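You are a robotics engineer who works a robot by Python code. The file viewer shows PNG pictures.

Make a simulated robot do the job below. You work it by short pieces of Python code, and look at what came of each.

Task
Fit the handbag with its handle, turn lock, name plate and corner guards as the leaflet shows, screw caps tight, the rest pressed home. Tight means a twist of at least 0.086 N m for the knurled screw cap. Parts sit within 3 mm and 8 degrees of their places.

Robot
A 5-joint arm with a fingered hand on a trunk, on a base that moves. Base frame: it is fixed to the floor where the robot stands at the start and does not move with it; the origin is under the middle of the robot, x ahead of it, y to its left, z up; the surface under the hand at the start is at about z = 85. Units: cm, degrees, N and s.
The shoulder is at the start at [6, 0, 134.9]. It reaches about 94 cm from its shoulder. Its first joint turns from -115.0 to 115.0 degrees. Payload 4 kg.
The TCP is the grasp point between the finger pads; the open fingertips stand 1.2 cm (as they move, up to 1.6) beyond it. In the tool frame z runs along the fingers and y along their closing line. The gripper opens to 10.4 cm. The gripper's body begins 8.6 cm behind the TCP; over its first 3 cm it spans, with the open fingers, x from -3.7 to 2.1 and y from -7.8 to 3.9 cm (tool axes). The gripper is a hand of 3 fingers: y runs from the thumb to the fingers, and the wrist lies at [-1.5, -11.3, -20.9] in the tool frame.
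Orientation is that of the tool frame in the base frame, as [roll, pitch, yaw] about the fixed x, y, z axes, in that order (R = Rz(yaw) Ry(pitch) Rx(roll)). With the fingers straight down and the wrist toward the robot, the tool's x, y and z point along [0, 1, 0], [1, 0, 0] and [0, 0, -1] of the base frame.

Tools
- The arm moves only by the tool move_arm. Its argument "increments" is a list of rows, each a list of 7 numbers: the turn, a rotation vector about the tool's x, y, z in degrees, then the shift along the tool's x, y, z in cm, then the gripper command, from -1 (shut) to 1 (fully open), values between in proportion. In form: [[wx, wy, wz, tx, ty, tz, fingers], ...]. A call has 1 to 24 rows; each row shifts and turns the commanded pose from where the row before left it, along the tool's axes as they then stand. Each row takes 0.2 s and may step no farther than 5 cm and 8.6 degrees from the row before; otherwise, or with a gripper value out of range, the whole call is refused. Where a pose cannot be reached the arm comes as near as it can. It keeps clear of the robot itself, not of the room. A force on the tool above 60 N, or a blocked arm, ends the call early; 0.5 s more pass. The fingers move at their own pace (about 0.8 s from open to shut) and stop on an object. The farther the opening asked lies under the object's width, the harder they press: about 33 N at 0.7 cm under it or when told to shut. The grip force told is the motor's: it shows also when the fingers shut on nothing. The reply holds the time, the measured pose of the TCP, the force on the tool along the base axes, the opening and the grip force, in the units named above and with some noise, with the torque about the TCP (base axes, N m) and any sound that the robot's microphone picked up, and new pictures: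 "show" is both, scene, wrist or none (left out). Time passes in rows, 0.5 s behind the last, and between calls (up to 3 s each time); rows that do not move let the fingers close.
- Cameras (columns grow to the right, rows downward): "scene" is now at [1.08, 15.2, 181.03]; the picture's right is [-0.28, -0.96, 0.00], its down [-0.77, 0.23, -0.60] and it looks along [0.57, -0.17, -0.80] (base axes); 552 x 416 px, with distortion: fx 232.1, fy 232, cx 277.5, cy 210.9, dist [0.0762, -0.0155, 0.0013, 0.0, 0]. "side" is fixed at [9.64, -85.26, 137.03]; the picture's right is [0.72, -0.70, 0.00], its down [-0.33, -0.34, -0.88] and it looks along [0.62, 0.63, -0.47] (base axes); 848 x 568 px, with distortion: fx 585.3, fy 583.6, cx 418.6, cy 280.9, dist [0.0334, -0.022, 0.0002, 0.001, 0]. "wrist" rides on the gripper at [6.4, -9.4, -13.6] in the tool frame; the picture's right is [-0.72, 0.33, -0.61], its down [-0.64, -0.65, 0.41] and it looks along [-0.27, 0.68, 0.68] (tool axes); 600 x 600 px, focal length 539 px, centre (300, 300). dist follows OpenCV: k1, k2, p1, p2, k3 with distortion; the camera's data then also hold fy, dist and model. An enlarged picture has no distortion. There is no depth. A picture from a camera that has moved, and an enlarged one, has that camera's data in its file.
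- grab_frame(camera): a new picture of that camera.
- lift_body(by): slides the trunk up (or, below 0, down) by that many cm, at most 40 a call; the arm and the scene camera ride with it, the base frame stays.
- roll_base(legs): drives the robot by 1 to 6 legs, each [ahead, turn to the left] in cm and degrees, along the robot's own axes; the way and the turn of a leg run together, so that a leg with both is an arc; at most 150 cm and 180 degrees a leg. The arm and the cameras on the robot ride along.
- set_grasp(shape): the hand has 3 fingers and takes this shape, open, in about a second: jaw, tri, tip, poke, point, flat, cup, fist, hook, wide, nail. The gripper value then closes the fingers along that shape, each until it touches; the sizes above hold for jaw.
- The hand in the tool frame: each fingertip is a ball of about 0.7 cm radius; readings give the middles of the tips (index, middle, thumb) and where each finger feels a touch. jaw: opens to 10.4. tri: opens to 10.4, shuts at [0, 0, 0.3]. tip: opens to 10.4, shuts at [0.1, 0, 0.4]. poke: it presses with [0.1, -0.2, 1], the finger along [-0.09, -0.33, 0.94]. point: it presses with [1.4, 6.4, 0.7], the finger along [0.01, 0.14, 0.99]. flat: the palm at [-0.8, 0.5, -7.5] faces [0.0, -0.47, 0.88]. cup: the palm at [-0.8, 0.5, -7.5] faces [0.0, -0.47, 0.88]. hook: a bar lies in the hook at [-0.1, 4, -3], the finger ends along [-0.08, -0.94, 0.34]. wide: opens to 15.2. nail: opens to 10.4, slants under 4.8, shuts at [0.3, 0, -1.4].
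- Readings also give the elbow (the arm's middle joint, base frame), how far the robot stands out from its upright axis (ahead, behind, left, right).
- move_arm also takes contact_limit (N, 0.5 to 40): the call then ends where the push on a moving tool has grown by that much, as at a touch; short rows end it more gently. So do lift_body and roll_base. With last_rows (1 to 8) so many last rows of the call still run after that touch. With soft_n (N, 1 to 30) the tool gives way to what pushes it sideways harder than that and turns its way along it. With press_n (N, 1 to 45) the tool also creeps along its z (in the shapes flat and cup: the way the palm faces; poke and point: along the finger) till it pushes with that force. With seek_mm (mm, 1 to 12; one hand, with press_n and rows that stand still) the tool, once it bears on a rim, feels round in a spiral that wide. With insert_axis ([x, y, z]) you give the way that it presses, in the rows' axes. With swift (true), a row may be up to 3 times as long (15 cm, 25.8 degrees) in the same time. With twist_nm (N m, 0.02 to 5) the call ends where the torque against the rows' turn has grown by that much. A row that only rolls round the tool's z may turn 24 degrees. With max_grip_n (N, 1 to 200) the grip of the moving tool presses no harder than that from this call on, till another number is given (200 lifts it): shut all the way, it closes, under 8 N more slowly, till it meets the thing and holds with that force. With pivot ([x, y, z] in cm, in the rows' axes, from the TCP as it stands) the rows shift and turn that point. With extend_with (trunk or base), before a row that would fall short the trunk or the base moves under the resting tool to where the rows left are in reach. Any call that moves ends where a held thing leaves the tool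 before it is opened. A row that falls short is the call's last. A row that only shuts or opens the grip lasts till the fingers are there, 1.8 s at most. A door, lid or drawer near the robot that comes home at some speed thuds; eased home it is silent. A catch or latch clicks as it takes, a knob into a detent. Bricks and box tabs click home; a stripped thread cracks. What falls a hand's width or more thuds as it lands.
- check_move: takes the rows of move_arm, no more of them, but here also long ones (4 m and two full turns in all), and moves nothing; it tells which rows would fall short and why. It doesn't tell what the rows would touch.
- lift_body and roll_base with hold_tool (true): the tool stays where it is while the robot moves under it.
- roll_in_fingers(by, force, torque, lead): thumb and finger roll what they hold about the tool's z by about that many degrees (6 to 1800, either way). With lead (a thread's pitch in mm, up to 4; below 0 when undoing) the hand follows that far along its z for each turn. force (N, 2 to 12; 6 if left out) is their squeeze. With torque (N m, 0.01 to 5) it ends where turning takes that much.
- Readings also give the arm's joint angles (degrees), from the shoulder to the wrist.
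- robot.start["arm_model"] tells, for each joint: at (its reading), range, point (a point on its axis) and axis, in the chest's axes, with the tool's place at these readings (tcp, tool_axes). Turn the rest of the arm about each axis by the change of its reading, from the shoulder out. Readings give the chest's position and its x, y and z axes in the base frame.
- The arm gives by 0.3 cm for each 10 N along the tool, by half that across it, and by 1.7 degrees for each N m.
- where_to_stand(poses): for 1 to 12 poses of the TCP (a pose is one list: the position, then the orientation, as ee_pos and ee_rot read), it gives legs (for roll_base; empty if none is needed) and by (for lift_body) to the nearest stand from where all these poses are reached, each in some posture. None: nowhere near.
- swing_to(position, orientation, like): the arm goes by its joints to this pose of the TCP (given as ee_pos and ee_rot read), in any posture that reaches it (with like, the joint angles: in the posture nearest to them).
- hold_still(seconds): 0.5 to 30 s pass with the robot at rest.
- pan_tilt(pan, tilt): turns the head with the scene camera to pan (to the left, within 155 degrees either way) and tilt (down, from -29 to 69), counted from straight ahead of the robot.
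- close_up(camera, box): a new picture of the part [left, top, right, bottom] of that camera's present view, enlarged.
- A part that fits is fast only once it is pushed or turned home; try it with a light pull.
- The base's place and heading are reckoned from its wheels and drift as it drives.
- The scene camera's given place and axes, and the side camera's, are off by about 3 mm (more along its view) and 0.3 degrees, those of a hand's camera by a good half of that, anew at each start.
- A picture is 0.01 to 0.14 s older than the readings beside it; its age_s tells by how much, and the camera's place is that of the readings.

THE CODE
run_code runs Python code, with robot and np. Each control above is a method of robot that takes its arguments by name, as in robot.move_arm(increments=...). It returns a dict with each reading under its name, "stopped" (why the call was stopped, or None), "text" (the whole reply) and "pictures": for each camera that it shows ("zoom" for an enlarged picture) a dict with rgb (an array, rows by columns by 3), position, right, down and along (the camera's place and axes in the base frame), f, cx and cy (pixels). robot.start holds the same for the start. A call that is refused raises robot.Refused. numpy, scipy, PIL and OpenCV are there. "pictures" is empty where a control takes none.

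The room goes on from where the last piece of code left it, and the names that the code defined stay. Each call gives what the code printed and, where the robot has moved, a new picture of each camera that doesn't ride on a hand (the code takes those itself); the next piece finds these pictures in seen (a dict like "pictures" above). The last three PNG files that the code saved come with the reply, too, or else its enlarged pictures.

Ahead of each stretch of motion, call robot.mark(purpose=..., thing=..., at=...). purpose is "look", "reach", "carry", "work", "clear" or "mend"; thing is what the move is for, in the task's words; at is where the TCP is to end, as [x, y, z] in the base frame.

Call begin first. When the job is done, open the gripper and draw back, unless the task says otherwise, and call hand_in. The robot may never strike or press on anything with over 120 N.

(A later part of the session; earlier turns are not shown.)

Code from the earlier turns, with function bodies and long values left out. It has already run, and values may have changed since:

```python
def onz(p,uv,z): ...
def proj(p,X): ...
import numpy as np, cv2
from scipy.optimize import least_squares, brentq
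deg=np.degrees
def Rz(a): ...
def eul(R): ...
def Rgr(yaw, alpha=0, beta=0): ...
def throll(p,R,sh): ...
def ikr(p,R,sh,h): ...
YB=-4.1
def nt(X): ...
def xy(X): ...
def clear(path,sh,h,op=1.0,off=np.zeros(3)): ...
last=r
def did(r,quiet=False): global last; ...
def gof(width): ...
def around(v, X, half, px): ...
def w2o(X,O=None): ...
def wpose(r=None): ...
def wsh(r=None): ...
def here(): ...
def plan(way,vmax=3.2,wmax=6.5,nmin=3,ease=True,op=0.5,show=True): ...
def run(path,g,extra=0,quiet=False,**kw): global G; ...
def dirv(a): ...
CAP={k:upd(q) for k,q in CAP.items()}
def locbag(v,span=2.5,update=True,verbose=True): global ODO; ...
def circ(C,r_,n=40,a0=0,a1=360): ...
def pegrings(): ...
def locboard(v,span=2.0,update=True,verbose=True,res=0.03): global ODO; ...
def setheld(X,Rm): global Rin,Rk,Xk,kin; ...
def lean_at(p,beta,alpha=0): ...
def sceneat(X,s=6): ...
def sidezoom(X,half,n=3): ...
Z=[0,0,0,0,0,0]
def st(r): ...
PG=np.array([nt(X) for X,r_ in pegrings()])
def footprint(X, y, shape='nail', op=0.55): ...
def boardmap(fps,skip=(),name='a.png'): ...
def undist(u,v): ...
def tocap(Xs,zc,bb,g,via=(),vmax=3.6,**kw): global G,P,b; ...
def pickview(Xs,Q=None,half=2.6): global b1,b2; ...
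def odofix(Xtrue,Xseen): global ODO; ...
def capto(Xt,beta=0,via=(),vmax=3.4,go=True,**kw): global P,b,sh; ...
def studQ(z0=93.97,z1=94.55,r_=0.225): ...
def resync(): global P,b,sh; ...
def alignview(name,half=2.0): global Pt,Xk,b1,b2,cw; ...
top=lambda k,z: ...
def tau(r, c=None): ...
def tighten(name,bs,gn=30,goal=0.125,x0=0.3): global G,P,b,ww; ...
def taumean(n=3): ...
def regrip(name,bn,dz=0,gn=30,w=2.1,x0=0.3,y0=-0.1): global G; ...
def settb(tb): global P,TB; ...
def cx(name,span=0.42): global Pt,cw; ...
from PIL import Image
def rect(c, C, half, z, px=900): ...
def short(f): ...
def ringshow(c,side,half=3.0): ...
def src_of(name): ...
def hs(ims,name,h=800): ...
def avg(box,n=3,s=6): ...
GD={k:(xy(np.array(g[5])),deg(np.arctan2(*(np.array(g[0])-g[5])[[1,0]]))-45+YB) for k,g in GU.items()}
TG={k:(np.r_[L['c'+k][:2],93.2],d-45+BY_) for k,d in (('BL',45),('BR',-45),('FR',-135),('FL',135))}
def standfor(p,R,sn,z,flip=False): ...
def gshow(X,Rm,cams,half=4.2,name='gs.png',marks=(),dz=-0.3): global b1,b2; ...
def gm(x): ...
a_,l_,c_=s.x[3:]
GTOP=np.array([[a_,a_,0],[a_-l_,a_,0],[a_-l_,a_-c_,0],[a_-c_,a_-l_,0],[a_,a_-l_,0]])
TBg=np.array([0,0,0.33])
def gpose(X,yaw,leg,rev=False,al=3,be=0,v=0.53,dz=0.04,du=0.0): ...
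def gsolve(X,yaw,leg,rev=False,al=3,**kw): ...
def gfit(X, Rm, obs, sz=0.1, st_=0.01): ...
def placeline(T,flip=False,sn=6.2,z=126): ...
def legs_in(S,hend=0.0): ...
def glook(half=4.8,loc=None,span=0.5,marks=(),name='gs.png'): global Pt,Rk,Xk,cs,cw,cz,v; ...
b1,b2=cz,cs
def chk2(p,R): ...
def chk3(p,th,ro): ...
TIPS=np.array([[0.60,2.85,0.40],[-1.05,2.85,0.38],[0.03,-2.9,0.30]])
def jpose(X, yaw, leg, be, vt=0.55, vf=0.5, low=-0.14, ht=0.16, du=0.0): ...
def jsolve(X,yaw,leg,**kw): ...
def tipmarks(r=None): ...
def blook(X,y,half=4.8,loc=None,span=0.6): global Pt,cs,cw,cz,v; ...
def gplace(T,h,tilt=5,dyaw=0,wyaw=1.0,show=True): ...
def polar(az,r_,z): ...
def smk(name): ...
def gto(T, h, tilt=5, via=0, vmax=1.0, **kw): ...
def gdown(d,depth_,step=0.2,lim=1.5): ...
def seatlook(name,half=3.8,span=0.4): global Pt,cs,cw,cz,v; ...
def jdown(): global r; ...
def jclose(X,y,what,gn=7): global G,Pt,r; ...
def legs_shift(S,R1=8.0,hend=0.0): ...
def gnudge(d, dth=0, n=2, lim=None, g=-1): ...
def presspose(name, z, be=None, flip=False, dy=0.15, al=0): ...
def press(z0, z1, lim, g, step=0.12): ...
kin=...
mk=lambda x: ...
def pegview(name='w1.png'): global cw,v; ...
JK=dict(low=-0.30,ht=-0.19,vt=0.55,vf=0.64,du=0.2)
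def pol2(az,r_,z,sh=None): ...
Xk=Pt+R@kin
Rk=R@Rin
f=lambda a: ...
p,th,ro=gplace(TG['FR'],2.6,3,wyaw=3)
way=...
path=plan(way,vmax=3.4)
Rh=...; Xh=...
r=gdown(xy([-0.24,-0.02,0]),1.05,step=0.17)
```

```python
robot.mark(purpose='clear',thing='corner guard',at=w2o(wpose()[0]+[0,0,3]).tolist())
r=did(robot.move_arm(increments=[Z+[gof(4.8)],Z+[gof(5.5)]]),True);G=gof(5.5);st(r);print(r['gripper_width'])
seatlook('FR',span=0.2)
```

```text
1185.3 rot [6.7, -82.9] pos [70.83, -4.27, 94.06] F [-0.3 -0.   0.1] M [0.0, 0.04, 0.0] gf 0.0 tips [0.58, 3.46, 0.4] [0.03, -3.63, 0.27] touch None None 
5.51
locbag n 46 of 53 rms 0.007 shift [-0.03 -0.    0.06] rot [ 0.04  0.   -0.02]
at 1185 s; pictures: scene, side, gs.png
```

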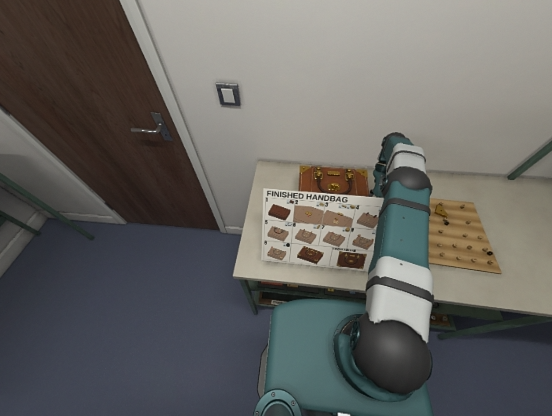

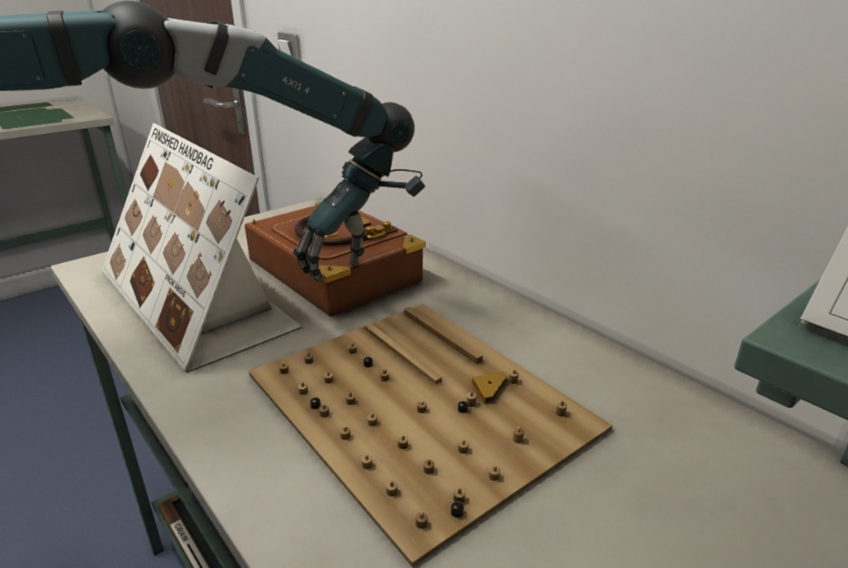

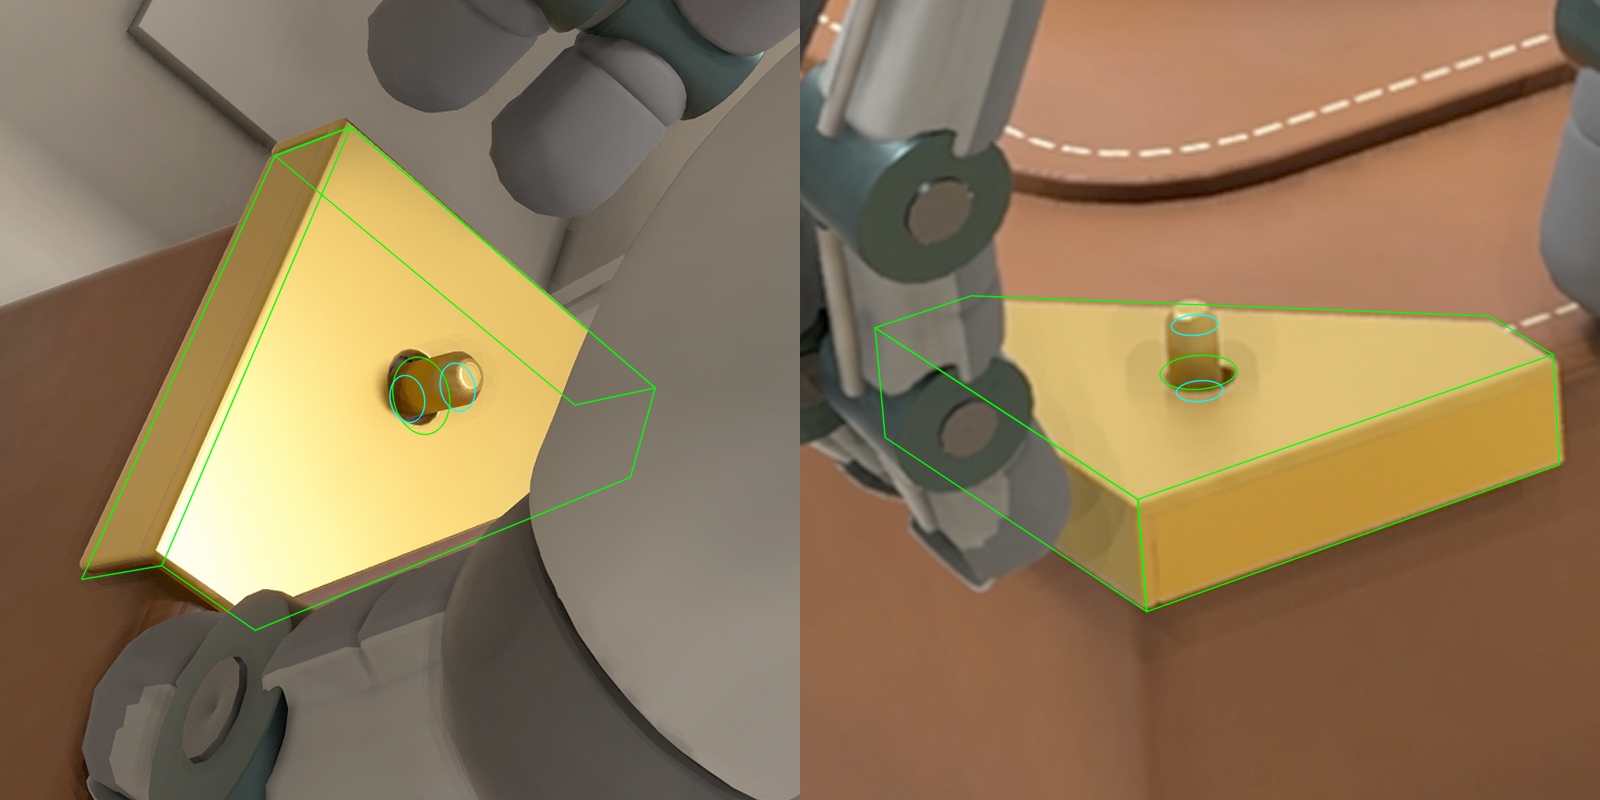

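```python
for n in ['footprint','boardmap','tipmarks','gof']: print(src_of(n))
print(PG,TIPS,TBg,CAP,nt(GD['g3'][0]),GD['g3'][1]-YB)
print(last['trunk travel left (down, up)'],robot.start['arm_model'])
Xg=GD['g3'][0];cs=sidezoom(Xg,8);c1=around(sceneat(Xg),Xg,(8,8),800)
gshow(Xg,Rz(GD['g3'][1]),[c1,cs],7.8,marks=[circ(X_,r_) for X_,r_ in pegrings()])
```

```text
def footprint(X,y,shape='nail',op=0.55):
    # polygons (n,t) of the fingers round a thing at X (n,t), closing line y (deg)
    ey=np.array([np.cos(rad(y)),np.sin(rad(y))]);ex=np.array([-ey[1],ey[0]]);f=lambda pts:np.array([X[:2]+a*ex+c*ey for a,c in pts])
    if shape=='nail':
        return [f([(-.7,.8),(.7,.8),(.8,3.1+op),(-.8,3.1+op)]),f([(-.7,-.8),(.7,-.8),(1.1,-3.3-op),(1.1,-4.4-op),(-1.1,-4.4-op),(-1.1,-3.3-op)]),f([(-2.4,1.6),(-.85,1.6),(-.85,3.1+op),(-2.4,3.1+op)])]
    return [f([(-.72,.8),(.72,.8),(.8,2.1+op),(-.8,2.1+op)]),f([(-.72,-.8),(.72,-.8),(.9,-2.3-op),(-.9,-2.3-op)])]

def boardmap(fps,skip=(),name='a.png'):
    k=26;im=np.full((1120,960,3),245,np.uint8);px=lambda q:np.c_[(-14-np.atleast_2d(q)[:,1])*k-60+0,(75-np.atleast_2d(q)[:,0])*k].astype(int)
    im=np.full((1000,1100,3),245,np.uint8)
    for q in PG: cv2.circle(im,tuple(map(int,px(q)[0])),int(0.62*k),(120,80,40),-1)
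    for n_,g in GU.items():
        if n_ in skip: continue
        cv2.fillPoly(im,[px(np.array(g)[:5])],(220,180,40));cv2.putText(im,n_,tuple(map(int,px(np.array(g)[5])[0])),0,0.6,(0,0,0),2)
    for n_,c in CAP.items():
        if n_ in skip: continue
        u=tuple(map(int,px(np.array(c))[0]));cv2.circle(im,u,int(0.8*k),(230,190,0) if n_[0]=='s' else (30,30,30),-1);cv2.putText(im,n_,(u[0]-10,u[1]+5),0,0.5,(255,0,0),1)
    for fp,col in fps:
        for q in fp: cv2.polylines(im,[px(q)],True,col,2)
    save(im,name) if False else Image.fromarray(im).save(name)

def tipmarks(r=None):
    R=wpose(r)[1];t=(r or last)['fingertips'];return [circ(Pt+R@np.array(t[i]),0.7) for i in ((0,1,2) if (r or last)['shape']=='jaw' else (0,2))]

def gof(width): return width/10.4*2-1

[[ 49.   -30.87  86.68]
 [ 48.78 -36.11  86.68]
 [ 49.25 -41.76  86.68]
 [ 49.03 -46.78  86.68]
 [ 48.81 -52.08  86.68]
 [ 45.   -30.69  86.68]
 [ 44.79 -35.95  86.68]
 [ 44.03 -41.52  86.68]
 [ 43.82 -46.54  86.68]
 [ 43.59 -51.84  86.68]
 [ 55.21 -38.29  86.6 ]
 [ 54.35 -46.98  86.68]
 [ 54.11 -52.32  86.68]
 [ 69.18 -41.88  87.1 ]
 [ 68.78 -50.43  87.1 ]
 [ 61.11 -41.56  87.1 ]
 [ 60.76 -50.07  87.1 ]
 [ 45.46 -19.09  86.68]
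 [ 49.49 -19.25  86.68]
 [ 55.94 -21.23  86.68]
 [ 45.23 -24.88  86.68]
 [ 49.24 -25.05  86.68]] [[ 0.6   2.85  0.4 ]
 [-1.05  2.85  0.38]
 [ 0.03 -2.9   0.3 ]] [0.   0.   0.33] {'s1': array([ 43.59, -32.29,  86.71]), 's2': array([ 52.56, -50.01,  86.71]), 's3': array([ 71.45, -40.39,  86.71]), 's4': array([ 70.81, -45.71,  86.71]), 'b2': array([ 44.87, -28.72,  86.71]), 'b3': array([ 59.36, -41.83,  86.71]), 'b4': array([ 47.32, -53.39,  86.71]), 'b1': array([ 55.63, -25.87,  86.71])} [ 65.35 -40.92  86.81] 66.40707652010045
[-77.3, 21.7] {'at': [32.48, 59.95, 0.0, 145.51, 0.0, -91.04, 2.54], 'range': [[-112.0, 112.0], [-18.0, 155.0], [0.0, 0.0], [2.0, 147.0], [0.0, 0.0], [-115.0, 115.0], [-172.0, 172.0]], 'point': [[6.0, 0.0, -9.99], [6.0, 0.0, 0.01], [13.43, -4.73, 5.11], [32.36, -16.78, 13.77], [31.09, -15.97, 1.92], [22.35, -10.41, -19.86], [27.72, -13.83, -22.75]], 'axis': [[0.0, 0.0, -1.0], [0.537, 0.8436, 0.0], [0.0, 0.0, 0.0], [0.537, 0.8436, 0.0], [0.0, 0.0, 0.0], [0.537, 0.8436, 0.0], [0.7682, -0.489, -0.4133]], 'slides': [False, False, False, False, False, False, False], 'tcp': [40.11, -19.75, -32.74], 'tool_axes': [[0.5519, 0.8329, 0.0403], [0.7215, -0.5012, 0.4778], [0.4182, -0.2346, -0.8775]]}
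at 1185 s; pictures: gs.png
```

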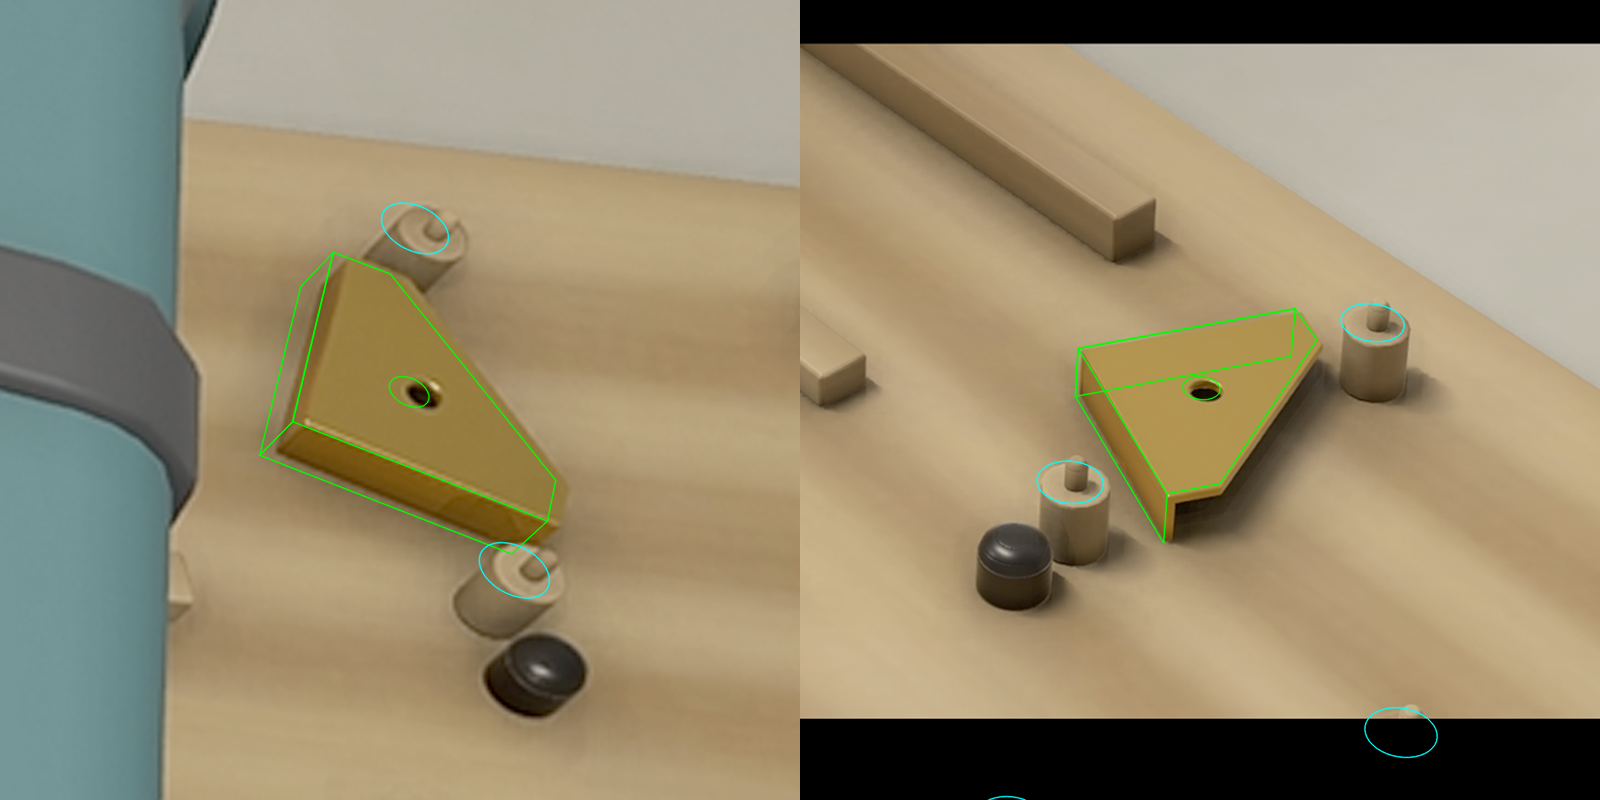

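```python
RA=[nt(onz(b2,u,85.63)) for u in [(317,262),(356,243),(22,405),(66,386)]];print(np.round(RA,2))
print('rail top',[ (round(z,2),proj(b2,xy([RA[0][0],RA[0][1],z])).round(0)) for z in (86.4,86.6,86.8)],[ (round(z,2),proj(b2,xy([RA[2][0],RA[2][1],z])).round(0)) for z in (86.2,86.4,86.6)])
X3,R3=gfit(Xg,Rz(GD['g3'][1]),[(b2,{'c':(281,349),'e2':(500,311),'k2':(522,343),'k1':(424,486),'e1':(370,495),'e1b':(369,541),'h':(405,390)})],sz=0.02)
y3=eul(R3)[2];print(y3-YB)
def tipsat(w): return np.array([[0.6,w/2+0.72,0.4],[-1.07,w/2+0.72,0.38],[0.03,-w/2-0.85,0.28]])
def simpush(X,y,p0,d,dist,c=2.9,rr=0.6):
    # quasi-static push with a sticking finger ball
    com=np.array([0.23,0.23,0]);X=X.copy();n=Rz(y)@np.array([1,1,0])/np.sqrt(2);cp=Rz(-y)@(p0+rr*n-X);out=[(X.copy(),y)]
    for i in range(40):
        C=X+Rz(y)@com;r_=(Rz(y)@(cp-com));vp=d*dist/40
        w=(r_[0]*vp[1]-r_[1]*vp[0])/(c*c+r_[0]**2+r_[1]**2);vv=vp-w*np.array([-r_[1],r_[0],0]);y+=deg(w);X=C+vv-Rz(y)@com;out.append((X.copy(),y))
    return out
def gmap(gs,balls,cen=(65,-40),k=55,name='a.png'):
    im=np.full((900,900,3),245,np.uint8);px=lambda q:np.c_[450-(np.atleast_2d(q)[:,1]-cen[1])*k,450-(np.atleast_2d(q)[:,0]-cen[0])*k].astype(np.int32)
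    for q in PG: cv2.circle(im,tuple(map(int,px(q)[0])),int(0.62*k),(120,80,40),-1)
    for n_ in ('b1','b2','b3','b4'): cv2.circle(im,tuple(map(int,px(CAP[n_])[0])),int(0.7*k),(30,30,30),-1)
    for a,b_ in ((RA[0],RA[1]),(RA[2],RA[3])): cv2.fillPoly(im,[px(np.array([a,b_,b_+[0,18,0],a+[0,18,0]]))],(160,120,80))
    for X,y in gs: cv2.polylines(im,[px(nt(GTOP@Rz(y).T+X))],True,(200,150,0),2)
    for q,col in balls: cv2.circle(im,tuple(map(int,px(nt(q))[0])),int(0.62*k),col,2)
    Image.fromarray(im).save(name)
sh=wsh()[0];off=0.5
hm=np.array([-1.005,-1.005,0]);pc=X3+Rz(y3)@(hm+off*np.array([-1,1,0])/np.sqrt(2)-0.6*np.array([1,1,0])/np.sqrt(2));d=dirv(y3+45-5)
o=simpush(X3,y3,pc,d,2.5);X4,y4=o[-1];print(nt(X4),y4-YB)
def rpose(X,yaw,be,vt=0.9,vi=0.55,low=-0.30,ht=-0.22,du=0.0):
    # thumb on the skirt of leg 1, index on the cut end of leg 2, middle finger on the long edge
    sk=deg(np.arctan2(vt-(vi+0.57),l_+1.1));yc=yaw-90+sk
    f=lambda al:(lambda z:z[2]-z[:2].min()-(ht-low))((TIPS@Rgr(yc,al,be).T)[:,2]);al=brentq(f,-14,14);R=Rgr(yc,al,be)
    m=np.array([a_-(vt+vi)/2,a_-l_/2+du,0]);p=X+Rz(yaw)@m-R@((TIPS[0]+TIPS[2])/2);p[2]=X[2]+ht-(R@TIPS[2])[2];return p,R,al
def rsolve(X,yaw,**kw):
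    S=wsh()[0];be=brentq(lambda be:throll(*rpose(X,yaw,be,**kw)[:2],S)[2],-30,30);p,R,al=rpose(X,yaw,be,**kw);th,ro,_=throll(p,R,S)
    print('beta',round(be,1),'alpha',round(al,1),'th',round(th,1),'roll',round(ro,1),'D',ikr(p,R,*wsh())['D'].round(1),'tips in guard',((p+TIPS@R.T-X)@Rz(yaw)).round(2).tolist());return p,th,ro,R,be
pg,th,ro,Rg,be=rsolve(X4,y4)
Rp,thp,rop,yp=lean_at(pc,3,0);balls=[(q,(0,150,0)) for q in pg+tipsat(5.5)@Rg.T]
for w in (2.5,):
  for u,col in ((-0.5,(0,0,255)),(2.5,(255,0,0))):
    T=tipsat(w)@Rp.T;balls+=[(q,col) for q in T-T[0]+pc+d*u]
gmap([o[0],o[20],o[-1]],balls)
```

```text
[[ 68.22 -35.85  85.63]
 [ 69.32 -35.9   85.63]
 [ 60.34 -35.47  85.63]
 [ 61.42 -35.58  85.63]]
rail top [(86.4, array([319., 232.])), (86.6, array([319., 224.])), (86.8, array([320., 216.]))] [(86.2, array([ 22., 382.])), (86.4, array([ 23., 374.])), (86.6, array([ 23., 366.]))]
gfit [ 0.03  0.01 -0.   -0.01 -0.01 -0.02 -0.01 -0.01  0.01  0.01 -0.04  0.07  0.01 -0.01] moved [ 0.02 -0.1  -0.  ] rot [-0.    0.   -0.31] -> [ 65.37 -41.02  86.81]
66.09738860202884
[ 64.81 -38.62  86.81] 60.98375074256825
beta 4.1 alpha -0.6 th 37.8 roll -6.7 D 64.3 tips in guard [[1.3, -3.35, -0.3], [-0.35, -3.29, -0.16], [0.96, 2.42, -0.22]]
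at 1185 s; pictures: a.png
```

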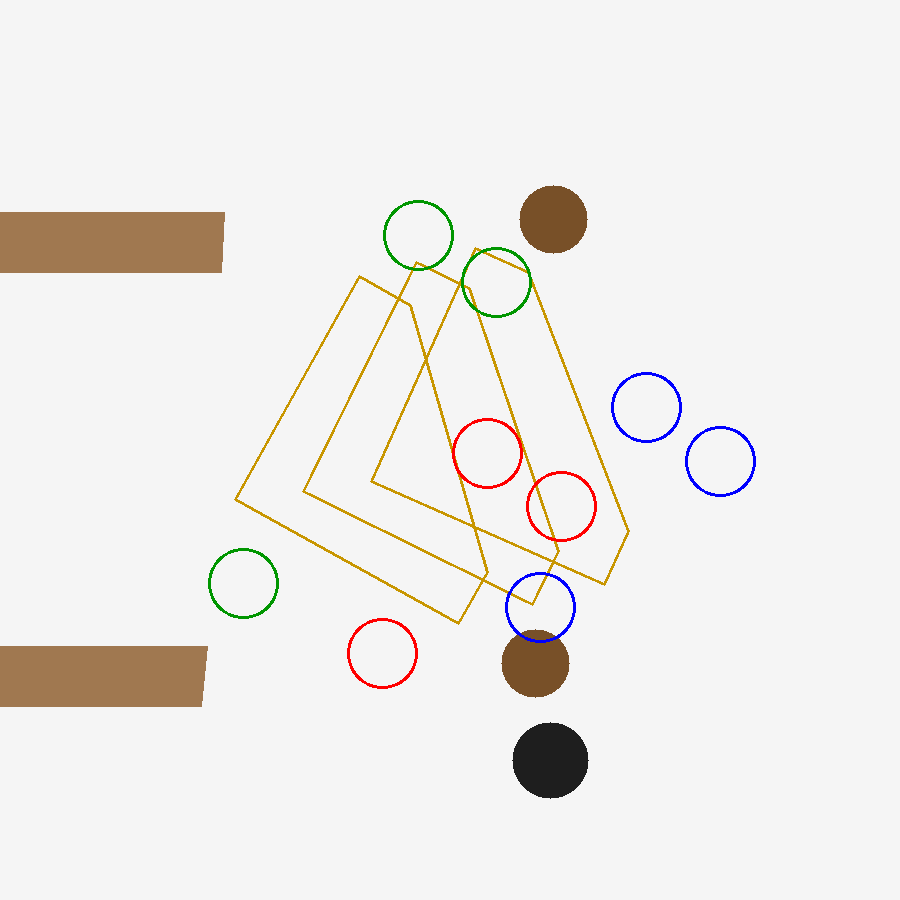

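```python
off=0.95;dist=3.5
pc=X3+Rz(y3)@(hm+off*np.array([-1,1,0])/np.sqrt(2)-0.6*np.array([1,1,0])/np.sqrt(2));d=dirv(YB+98)
o=simpush(X3,y3,pc,d,dist);X4,y4=o[-1];print(nt(X4),y4-YB)
pg,th,ro,Rg,be=rsolve(X4,y4)
Rp,thp,rop,yp=lean_at(pc,3,4);balls=[(q,(0,150,0)) for q in pg+tipsat(5.5)@Rg.T]
for u,col in ((-0.5,(0,0,255)),(dist,(255,0,0))):
    T=tipsat(6.5)@Rp.T;balls+=[(q,col) for q in T-T[0]+pc+d*u]
print((T-T[0]).round(2),ikr(pc-T[0],Rp,*wsh())['D'])
gmap([o[0],o[13],o[26],o[-1]],balls,(64,-39.5))
```

```text
[ 65.2  -37.66  86.81] 54.85299321665278
beta -0.9 alpha -0.2 th 37.2 roll 1.4 D 64.3 tips in guard [[1.3, -3.35, -0.3], [-0.35, -3.29, -0.3], [0.95, 2.42, -0.22]]
[[ 0.    0.    0.  ]
 [-1.06 -1.29  0.11]
 [-6.55  4.69  0.71]] 64.53876554624368
at 1185 s; pictures: a.png
```

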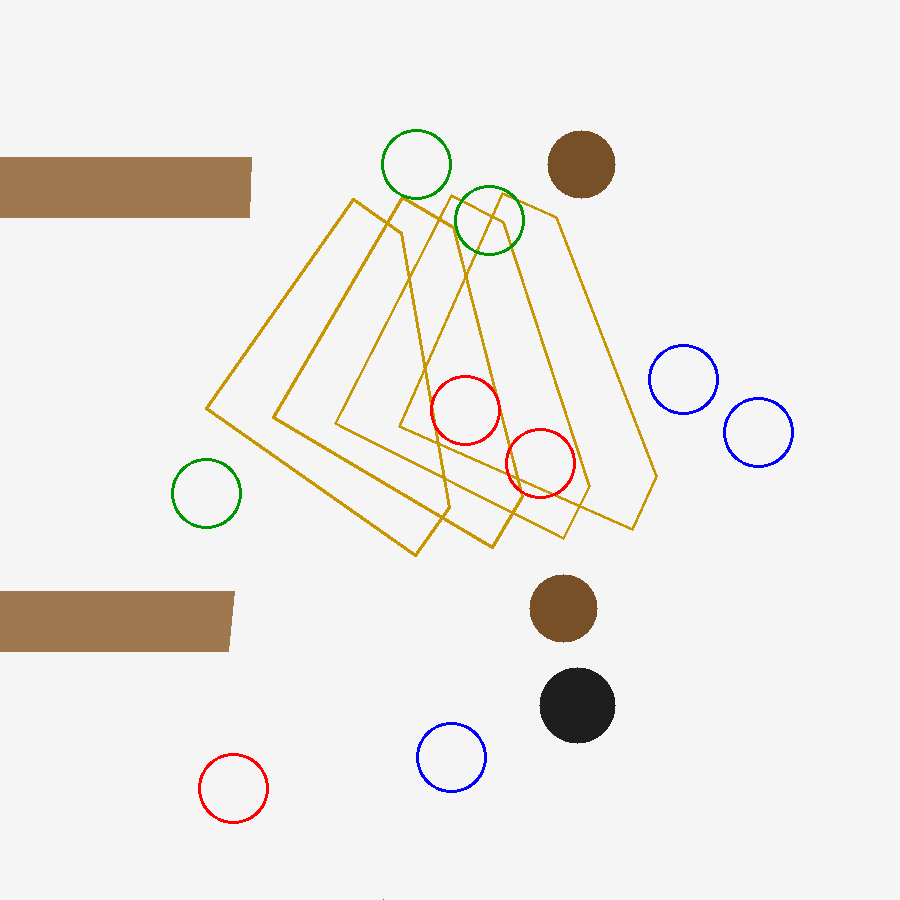

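```python
sh=wsh()[0];T=tipsat(6.5)@Rp.T
ps=pc-0.5*d-T[0];ps[2]=86.68-T[0][2];Rp,thp,rop,yp=lean_at(ps,3,4)
p0,th0,ro0=here()
path=plan([(p0+[0,0,3.2],th0,ro0),(xy([58.5,-18,100]),-24,135),(xy([59,-30,100]),5,68),(ps+xy([-0.5,1.5,7]),thp-3,rop+10),(ps+[0,0,2.4],thp,rop)],vmax=3.2,wmax=7.5)
gs=np.interp(np.arange(len(path)),[0,6,14],[gof(5.5),gof(5.5),gof(6.5)])
robot.mark(purpose='reach',thing='corner guard',at=w2o(ps).tolist())
r=run(path,gs,quiet=True);st(r);print(r['gripper_width'],r['fingertips'],r['joint angles'])
blook(X3,y3,5.5,locboard,0.8)
```

```text
rows 30 clear {'fore': 7.5, 'upper': 14.7, 'hand': 7.9, 'cam': 18.8, 'tip': 11.8, 'fing': 8.1} qmin [15. 56. 40. 16. -5. 61.] qmax [ 41.7  77.   70.5  99.4 168.4  67.8]
  nt [ 61.67 -42.05  89.71] err [-0.07 -0.12 -0.07] rot err [0.03 0.3  0.21]
1192.4 rot [3.2, 65.3] pos [77.97, -36.09, 89.81] F [ 0.1 -0.4  1. ] M [0.01, 0.03, 0.0] gf 0.0 tips [0.59, 4.0, 0.46] [0.0, -3.95, 0.29] touch None None 
6.5 [[0.59, 4.0, 0.46], [-1.14, 3.94, 0.31], [0.0, -3.95, 0.29]] [41.8, 73.7, 0.0, 57.4, 0.0, 16.0, -5.8]
locboard n 3 of 5 rms 0.014 shift [ 0.26  0.06 -0.01] rot [ 0.01 -0.01 -0.44]
at 1192 s; pictures: scene, side, gs.png
```

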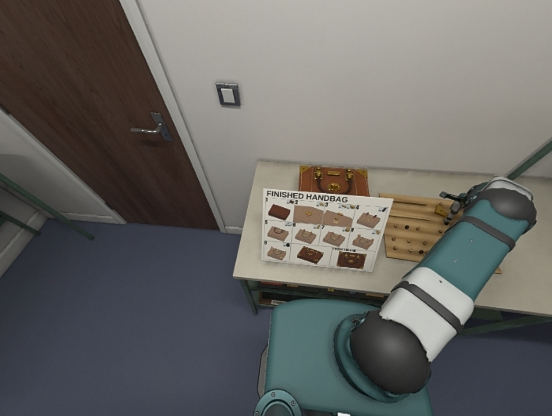

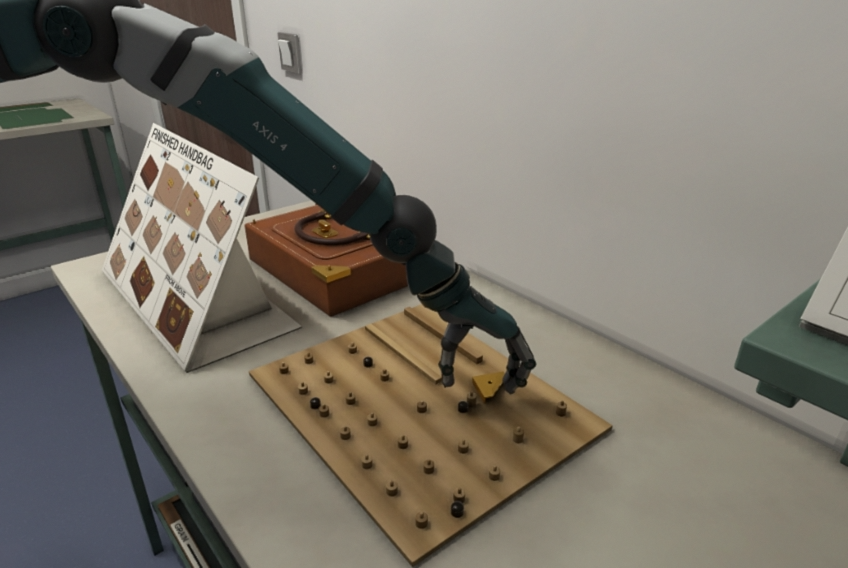

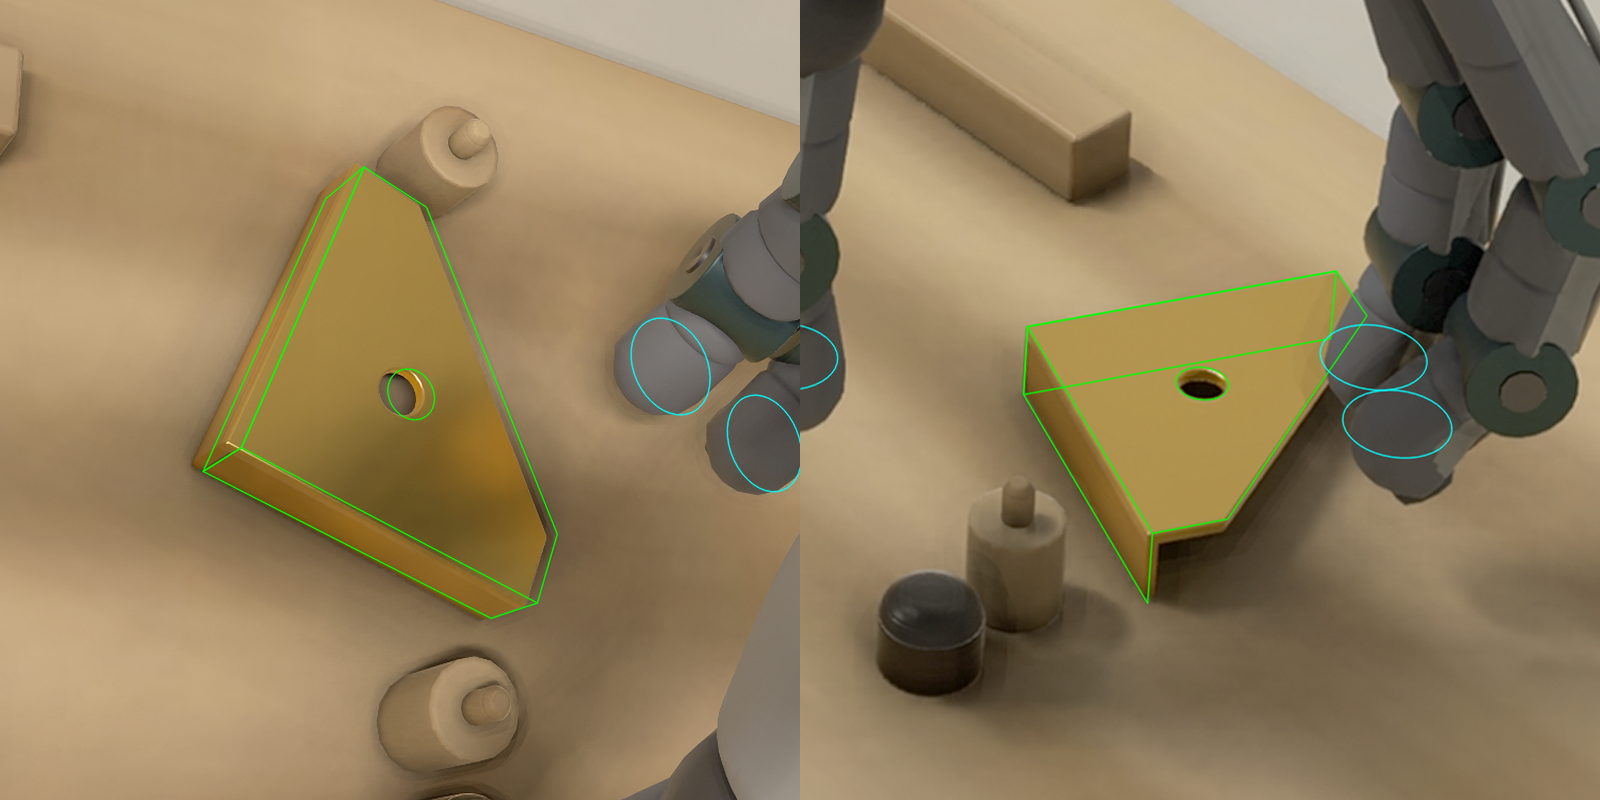

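```python
X3,R3=gfit(X3,Rz(y3),[(b1,{'c':(228,443),'cb':(192,464),'e2':(357,164),'k2':(419,207),'k1':(547,536),'h':(402,392)})],sz=0.03);y3=eul(R3)[2]
pc=X3+Rz(y3)@(hm+off*np.array([-1,1,0])/np.sqrt(2)-0.6*np.array([1,1,0])/np.sqrt(2))
sh=wsh()[0];ps=pc-0.5*d-T[0];ps[2]=86.72-T[0][2];pe=ps+d*(dist+0.5)
Rp,thp,rop,yp=lean_at(ps,3,4);Re,the,roe,ye=lean_at(pe,1.5,4)
Te=tipsat(6.5)@Re.T;pe=pc+d*dist-Te[0];pe[2]=86.72-Te[0][2]
robot.mark(purpose='work',thing='corner guard',at=w2o(pe).tolist())
path=plan([(ps+[0,0,0.5],thp,rop),(ps+d*0.25,thp,rop),(pe,the,roe)],vmax=0.55,op=0.6,show=False)
r=run(path,gof(6.5),quiet=True,contact_limit=3);st(r)
X4,y4=simpush(X3,y3,pc,d,dist)[-1]
blook(X4,y4,5.5)
```

```text
gfit [ 0.01 -0.01 -0.02  0.04  0.01  0.    0.01 -0.02 -0.   -0.01 -0.01  0.  ] moved [ 0.01  0.14 -0.  ] rot [ 0.    0.   -0.93] -> [ 65.38 -40.87  86.81]
  nt [ 61.24 -37.7   87.48] err [0.03 0.03 0.07] rot err [-0.08 -0.1  -0.02]
1195.7 rot [1.5, 64.7] pos [76.43, -32.01, 87.52] F [-0.2 -0.4  0. ] M [-0.03, -0.01, 0.01] gf 0.1 tips [0.59, 4.0, 0.46] [0.0, -3.95, 0.29] touch None None
at 1196 s; pictures: scene, side, gs.png
```

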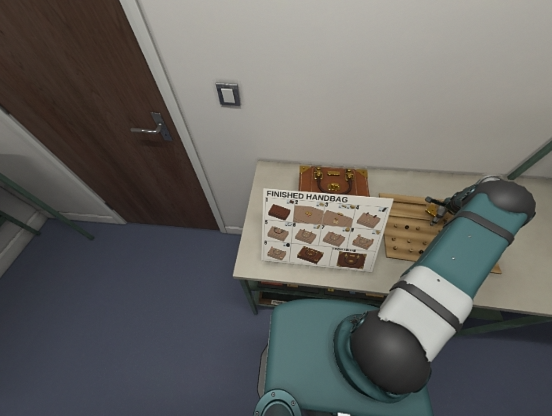

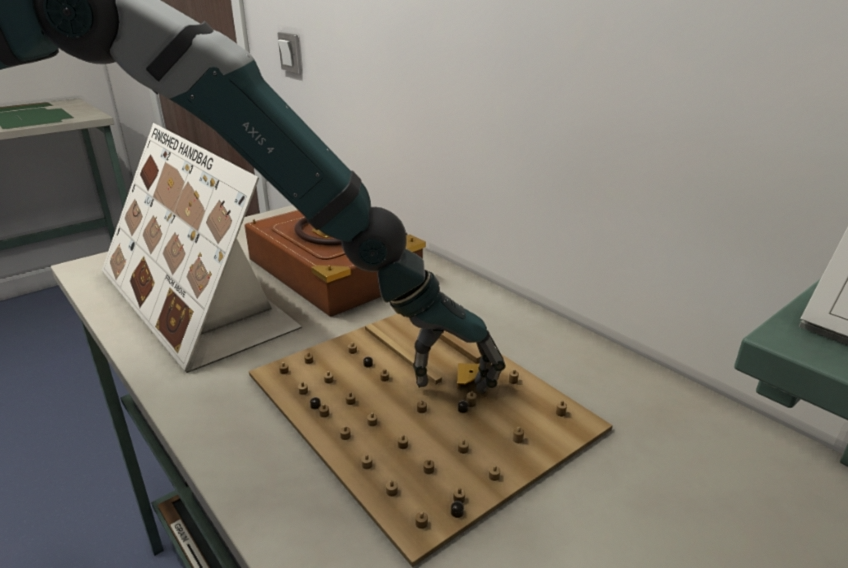

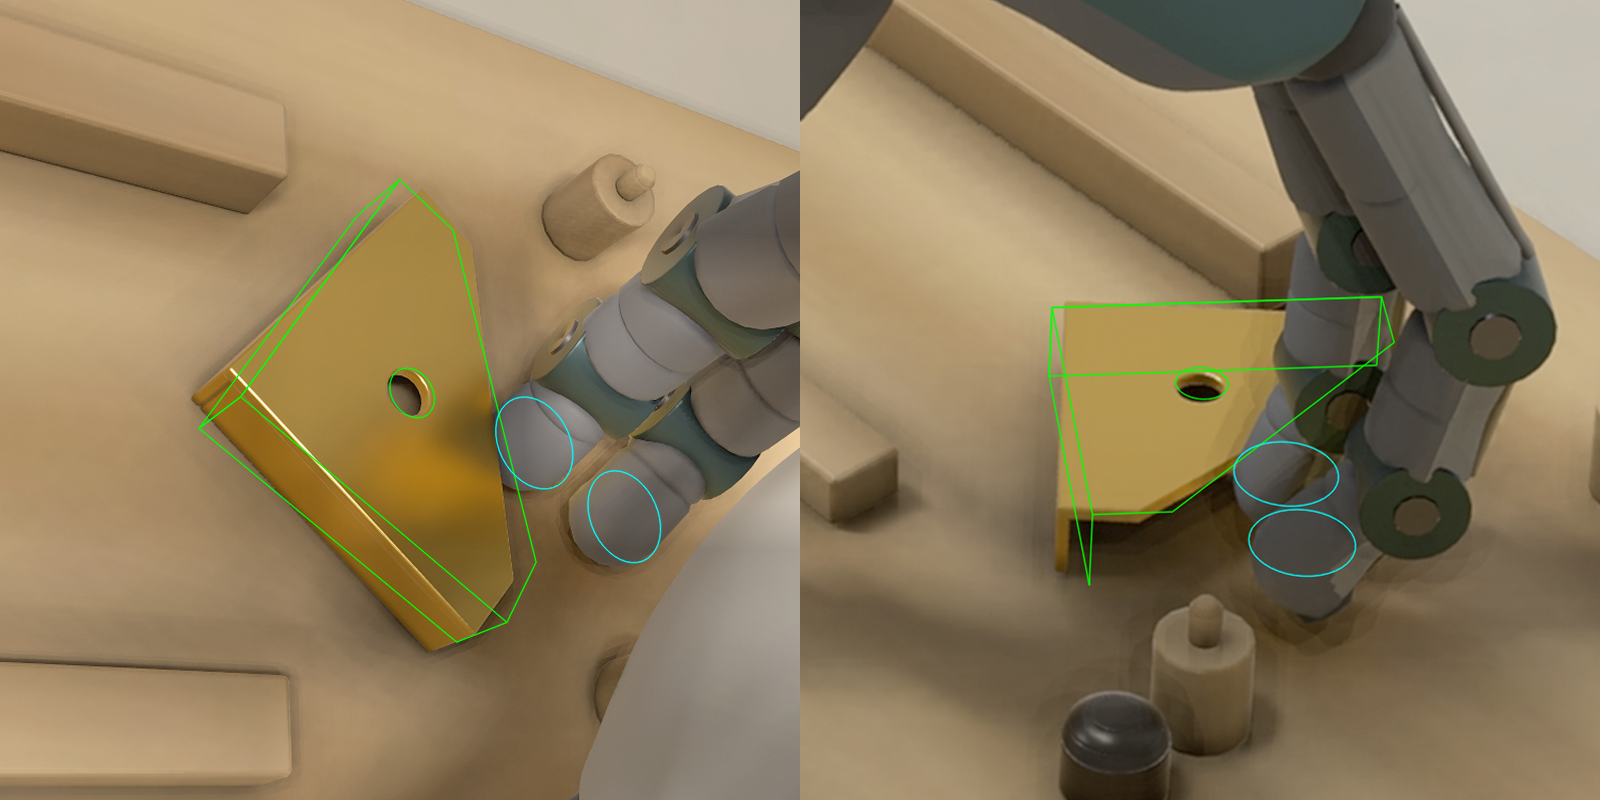

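```python
X4,R4=gfit(X4,Rz(y4),[(b1,{'c':(231,370),'cb':(194,400),'e2':(419,192),'k2':(471,244),'k1':(513,579),'e1':(474,633),'e1b':(430,652),'h':(410,392)})],sz=0.03);y4=eul(R4)[2];print(y4-YB)
for vt in (0.9,1.1,1.3): pg,th,ro,Rg,be=rsolve(X4,y4,vt=vt)
pg,th,ro,Rg,be=rsolve(X4,y4,vt=1.1)
balls=[(q,(0,150,0)) for q in pg+tipsat(5.5)@Rg.T]+[(q,(0,0,255)) for q in wpose()[0]+tipsat(6.5)@wpose()[1].T]
gmap([(X4,y4)],balls,(64,-39.5))
# the relation the flipped grip needs
sh=wsh()[0]
def jflip(X,yaw,**kw):
    S=wsh()[0];be=brentq(lambda be:throll(*jpose(X,yaw,2,be,**kw)[:2],S)[2],-30,30);p,R,al=jpose(X,yaw,2,be,**kw);th,ro,_=throll(p,R,S);return p,th,ro,R,be
for kw in (JK,dict(JK,vf=0.66),dict(JK,vf=0.8)):
    p,th_,ro_,R_,be_=jflip(*TG['FL'],**kw);print(kw,round(be_,1),round(th_,1),round(ro_,1),ikr(p,R_,*wsh())['D'].round(1),clear([(p,R_)],*wsh(),0.5),((p+TIPS@R_.T-TG['FL'][0])@Rz(TG['FL'][1])).round(2).tolist())
```

```text
gfit [ 0.01 -0.01 -0.05  0.03  0.06 -0.03  0.    0.02  0.02 -0.01  0.03 -0.01 -0.05 -0.   -0.03  0.02] moved [-0.02  0.06 -0.  ] rot [ 0.    0.   -8.14] -> [ 65.21 -37.46  86.8 ]
45.13803866625415
beta -7.7 alpha -1.4 th 39.1 roll 12.3 D 63.3 tips in guard [[1.3, -3.35, -0.1], [-0.33, -3.29, -0.3], [0.95, 2.41, -0.22]]
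beta -6.1 alpha -1.1 th 38.6 roll 9.8 D 63.5 tips in guard [[1.3, -3.34, -0.14], [-0.34, -3.34, -0.3], [0.75, 2.41, -0.22]]
beta -4.5 alpha -0.8 th 38.1 roll 7.3 D 63.7 tips in guard [[1.3, -3.33, -0.19], [-0.34, -3.39, -0.3], [0.55, 2.4, -0.22]]
beta -6.1 alpha -1.1 th 38.6 roll 9.8 D 63.5 tips in guard [[1.3, -3.34, -0.14], [-0.34, -3.34, -0.3], [0.75, 2.41, -0.22]]
{'low': -0.3, 'ht': -0.19, 'vt': 0.55, 'vf': 0.64, 'du': 0.2} -3.8 -37.6 -173.8 68.2 {'fore': 5.1, 'upper': 12.5, 'hand': 11.3, 'cam': 19.5, 'tip': 15.1, 'fing': 11.2} [[-0.42, 2.41, -0.21], [1.2, 2.73, -0.3], [1.27, -3.12, -0.19]]
{'low': -0.3, 'ht': -0.19, 'vt': 0.55, 'vf': 0.66, 'du': 0.2} -3.6 -37.5 -174.1 68.2 {'fore': 5.2, 'upper': 12.5, 'hand': 11.3, 'cam': 19.5, 'tip': 15.1, 'fing': 11.2} [[-0.44, 2.41, -0.22], [1.18, 2.73, -0.3], [1.27, -3.12, -0.19]]
{'low': -0.3, 'ht': -0.19, 'vt': 0.55, 'vf': 0.8, 'du': 0.2} -2.4 -37.2 -176.0 68.0 {'fore': 5.4, 'upper': 12.9, 'hand': 11.3, 'cam': 19.6, 'tip': 15.1, 'fing': 11.2} [[-0.57, 2.38, -0.25], [1.04, 2.74, -0.3], [1.26, -3.1, -0.19]]
at 1196 s; pictures: a.png
```

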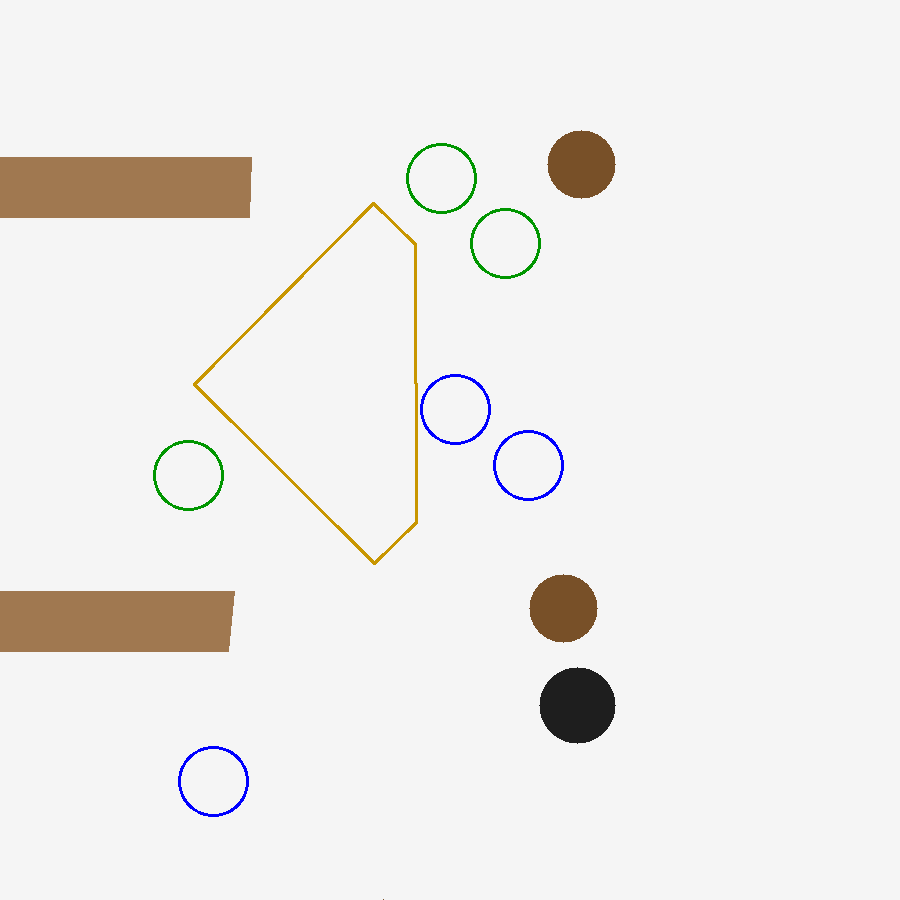

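```python
pg,th,ro,Rg,be=rsolve(X4,y4,vt=1.0,du=0.15)
p0,th0,ro0=here()
robot.mark(purpose='reach',thing='corner guard',at=w2o(pg).tolist())
path=plan([(p0+xy([0,-0.3,1.0]),th0,ro0),(pg*0.6+p0*0.4+[0,0,1.9],th,ro),(pg+[0,0,1.5],th,ro)],vmax=1.2,wmax=4,op=0.6)
r=run(path,np.interp(np.arange(len(path)),[2,len(path)-2],[gof(6.5),gof(5.5)]),quiet=True,contact_limit=3);st(r);print(r['gripper_width'],r['fingertips'])
blook(X4,y4,5.5)
```

```text
beta -6.9 alpha -1.3 th 38.8 roll 11.1 D 63.2 tips in guard [[1.3, -3.2, -0.12], [-0.34, -3.17, -0.3], [0.85, 2.56, -0.22]]
rows 9 clear {'fore': 11.7, 'upper': 20.5, 'hand': 18.5, 'cam': 18.9, 'tip': 31.6, 'fing': 28.9} qmin [38. 69. 64.  2. -3. 61.] qmax [39.9 72.8 70.5  9.  11.1 62.8]
  nt [ 66.06 -37.23  88.46] err [ 0.12 -0.04  0.02] rot err [ 0.28 -0.07 -0.35]
1198.6 rot [-7.1, 55.5] pos [81.02, -30.52, 88.45] F [-0.6 -0.4 -0.7] M [0.0, 0.0, -0.04] gf 0.2 tips [0.63, 3.56, 0.37] [0.05, -3.41, 0.27] touch None None 
5.49 [[0.63, 3.56, 0.37], [-1.08, 3.51, 0.43], [0.05, -3.41, 0.27]]
at 1199 s; pictures: scene, side, gs.png
```

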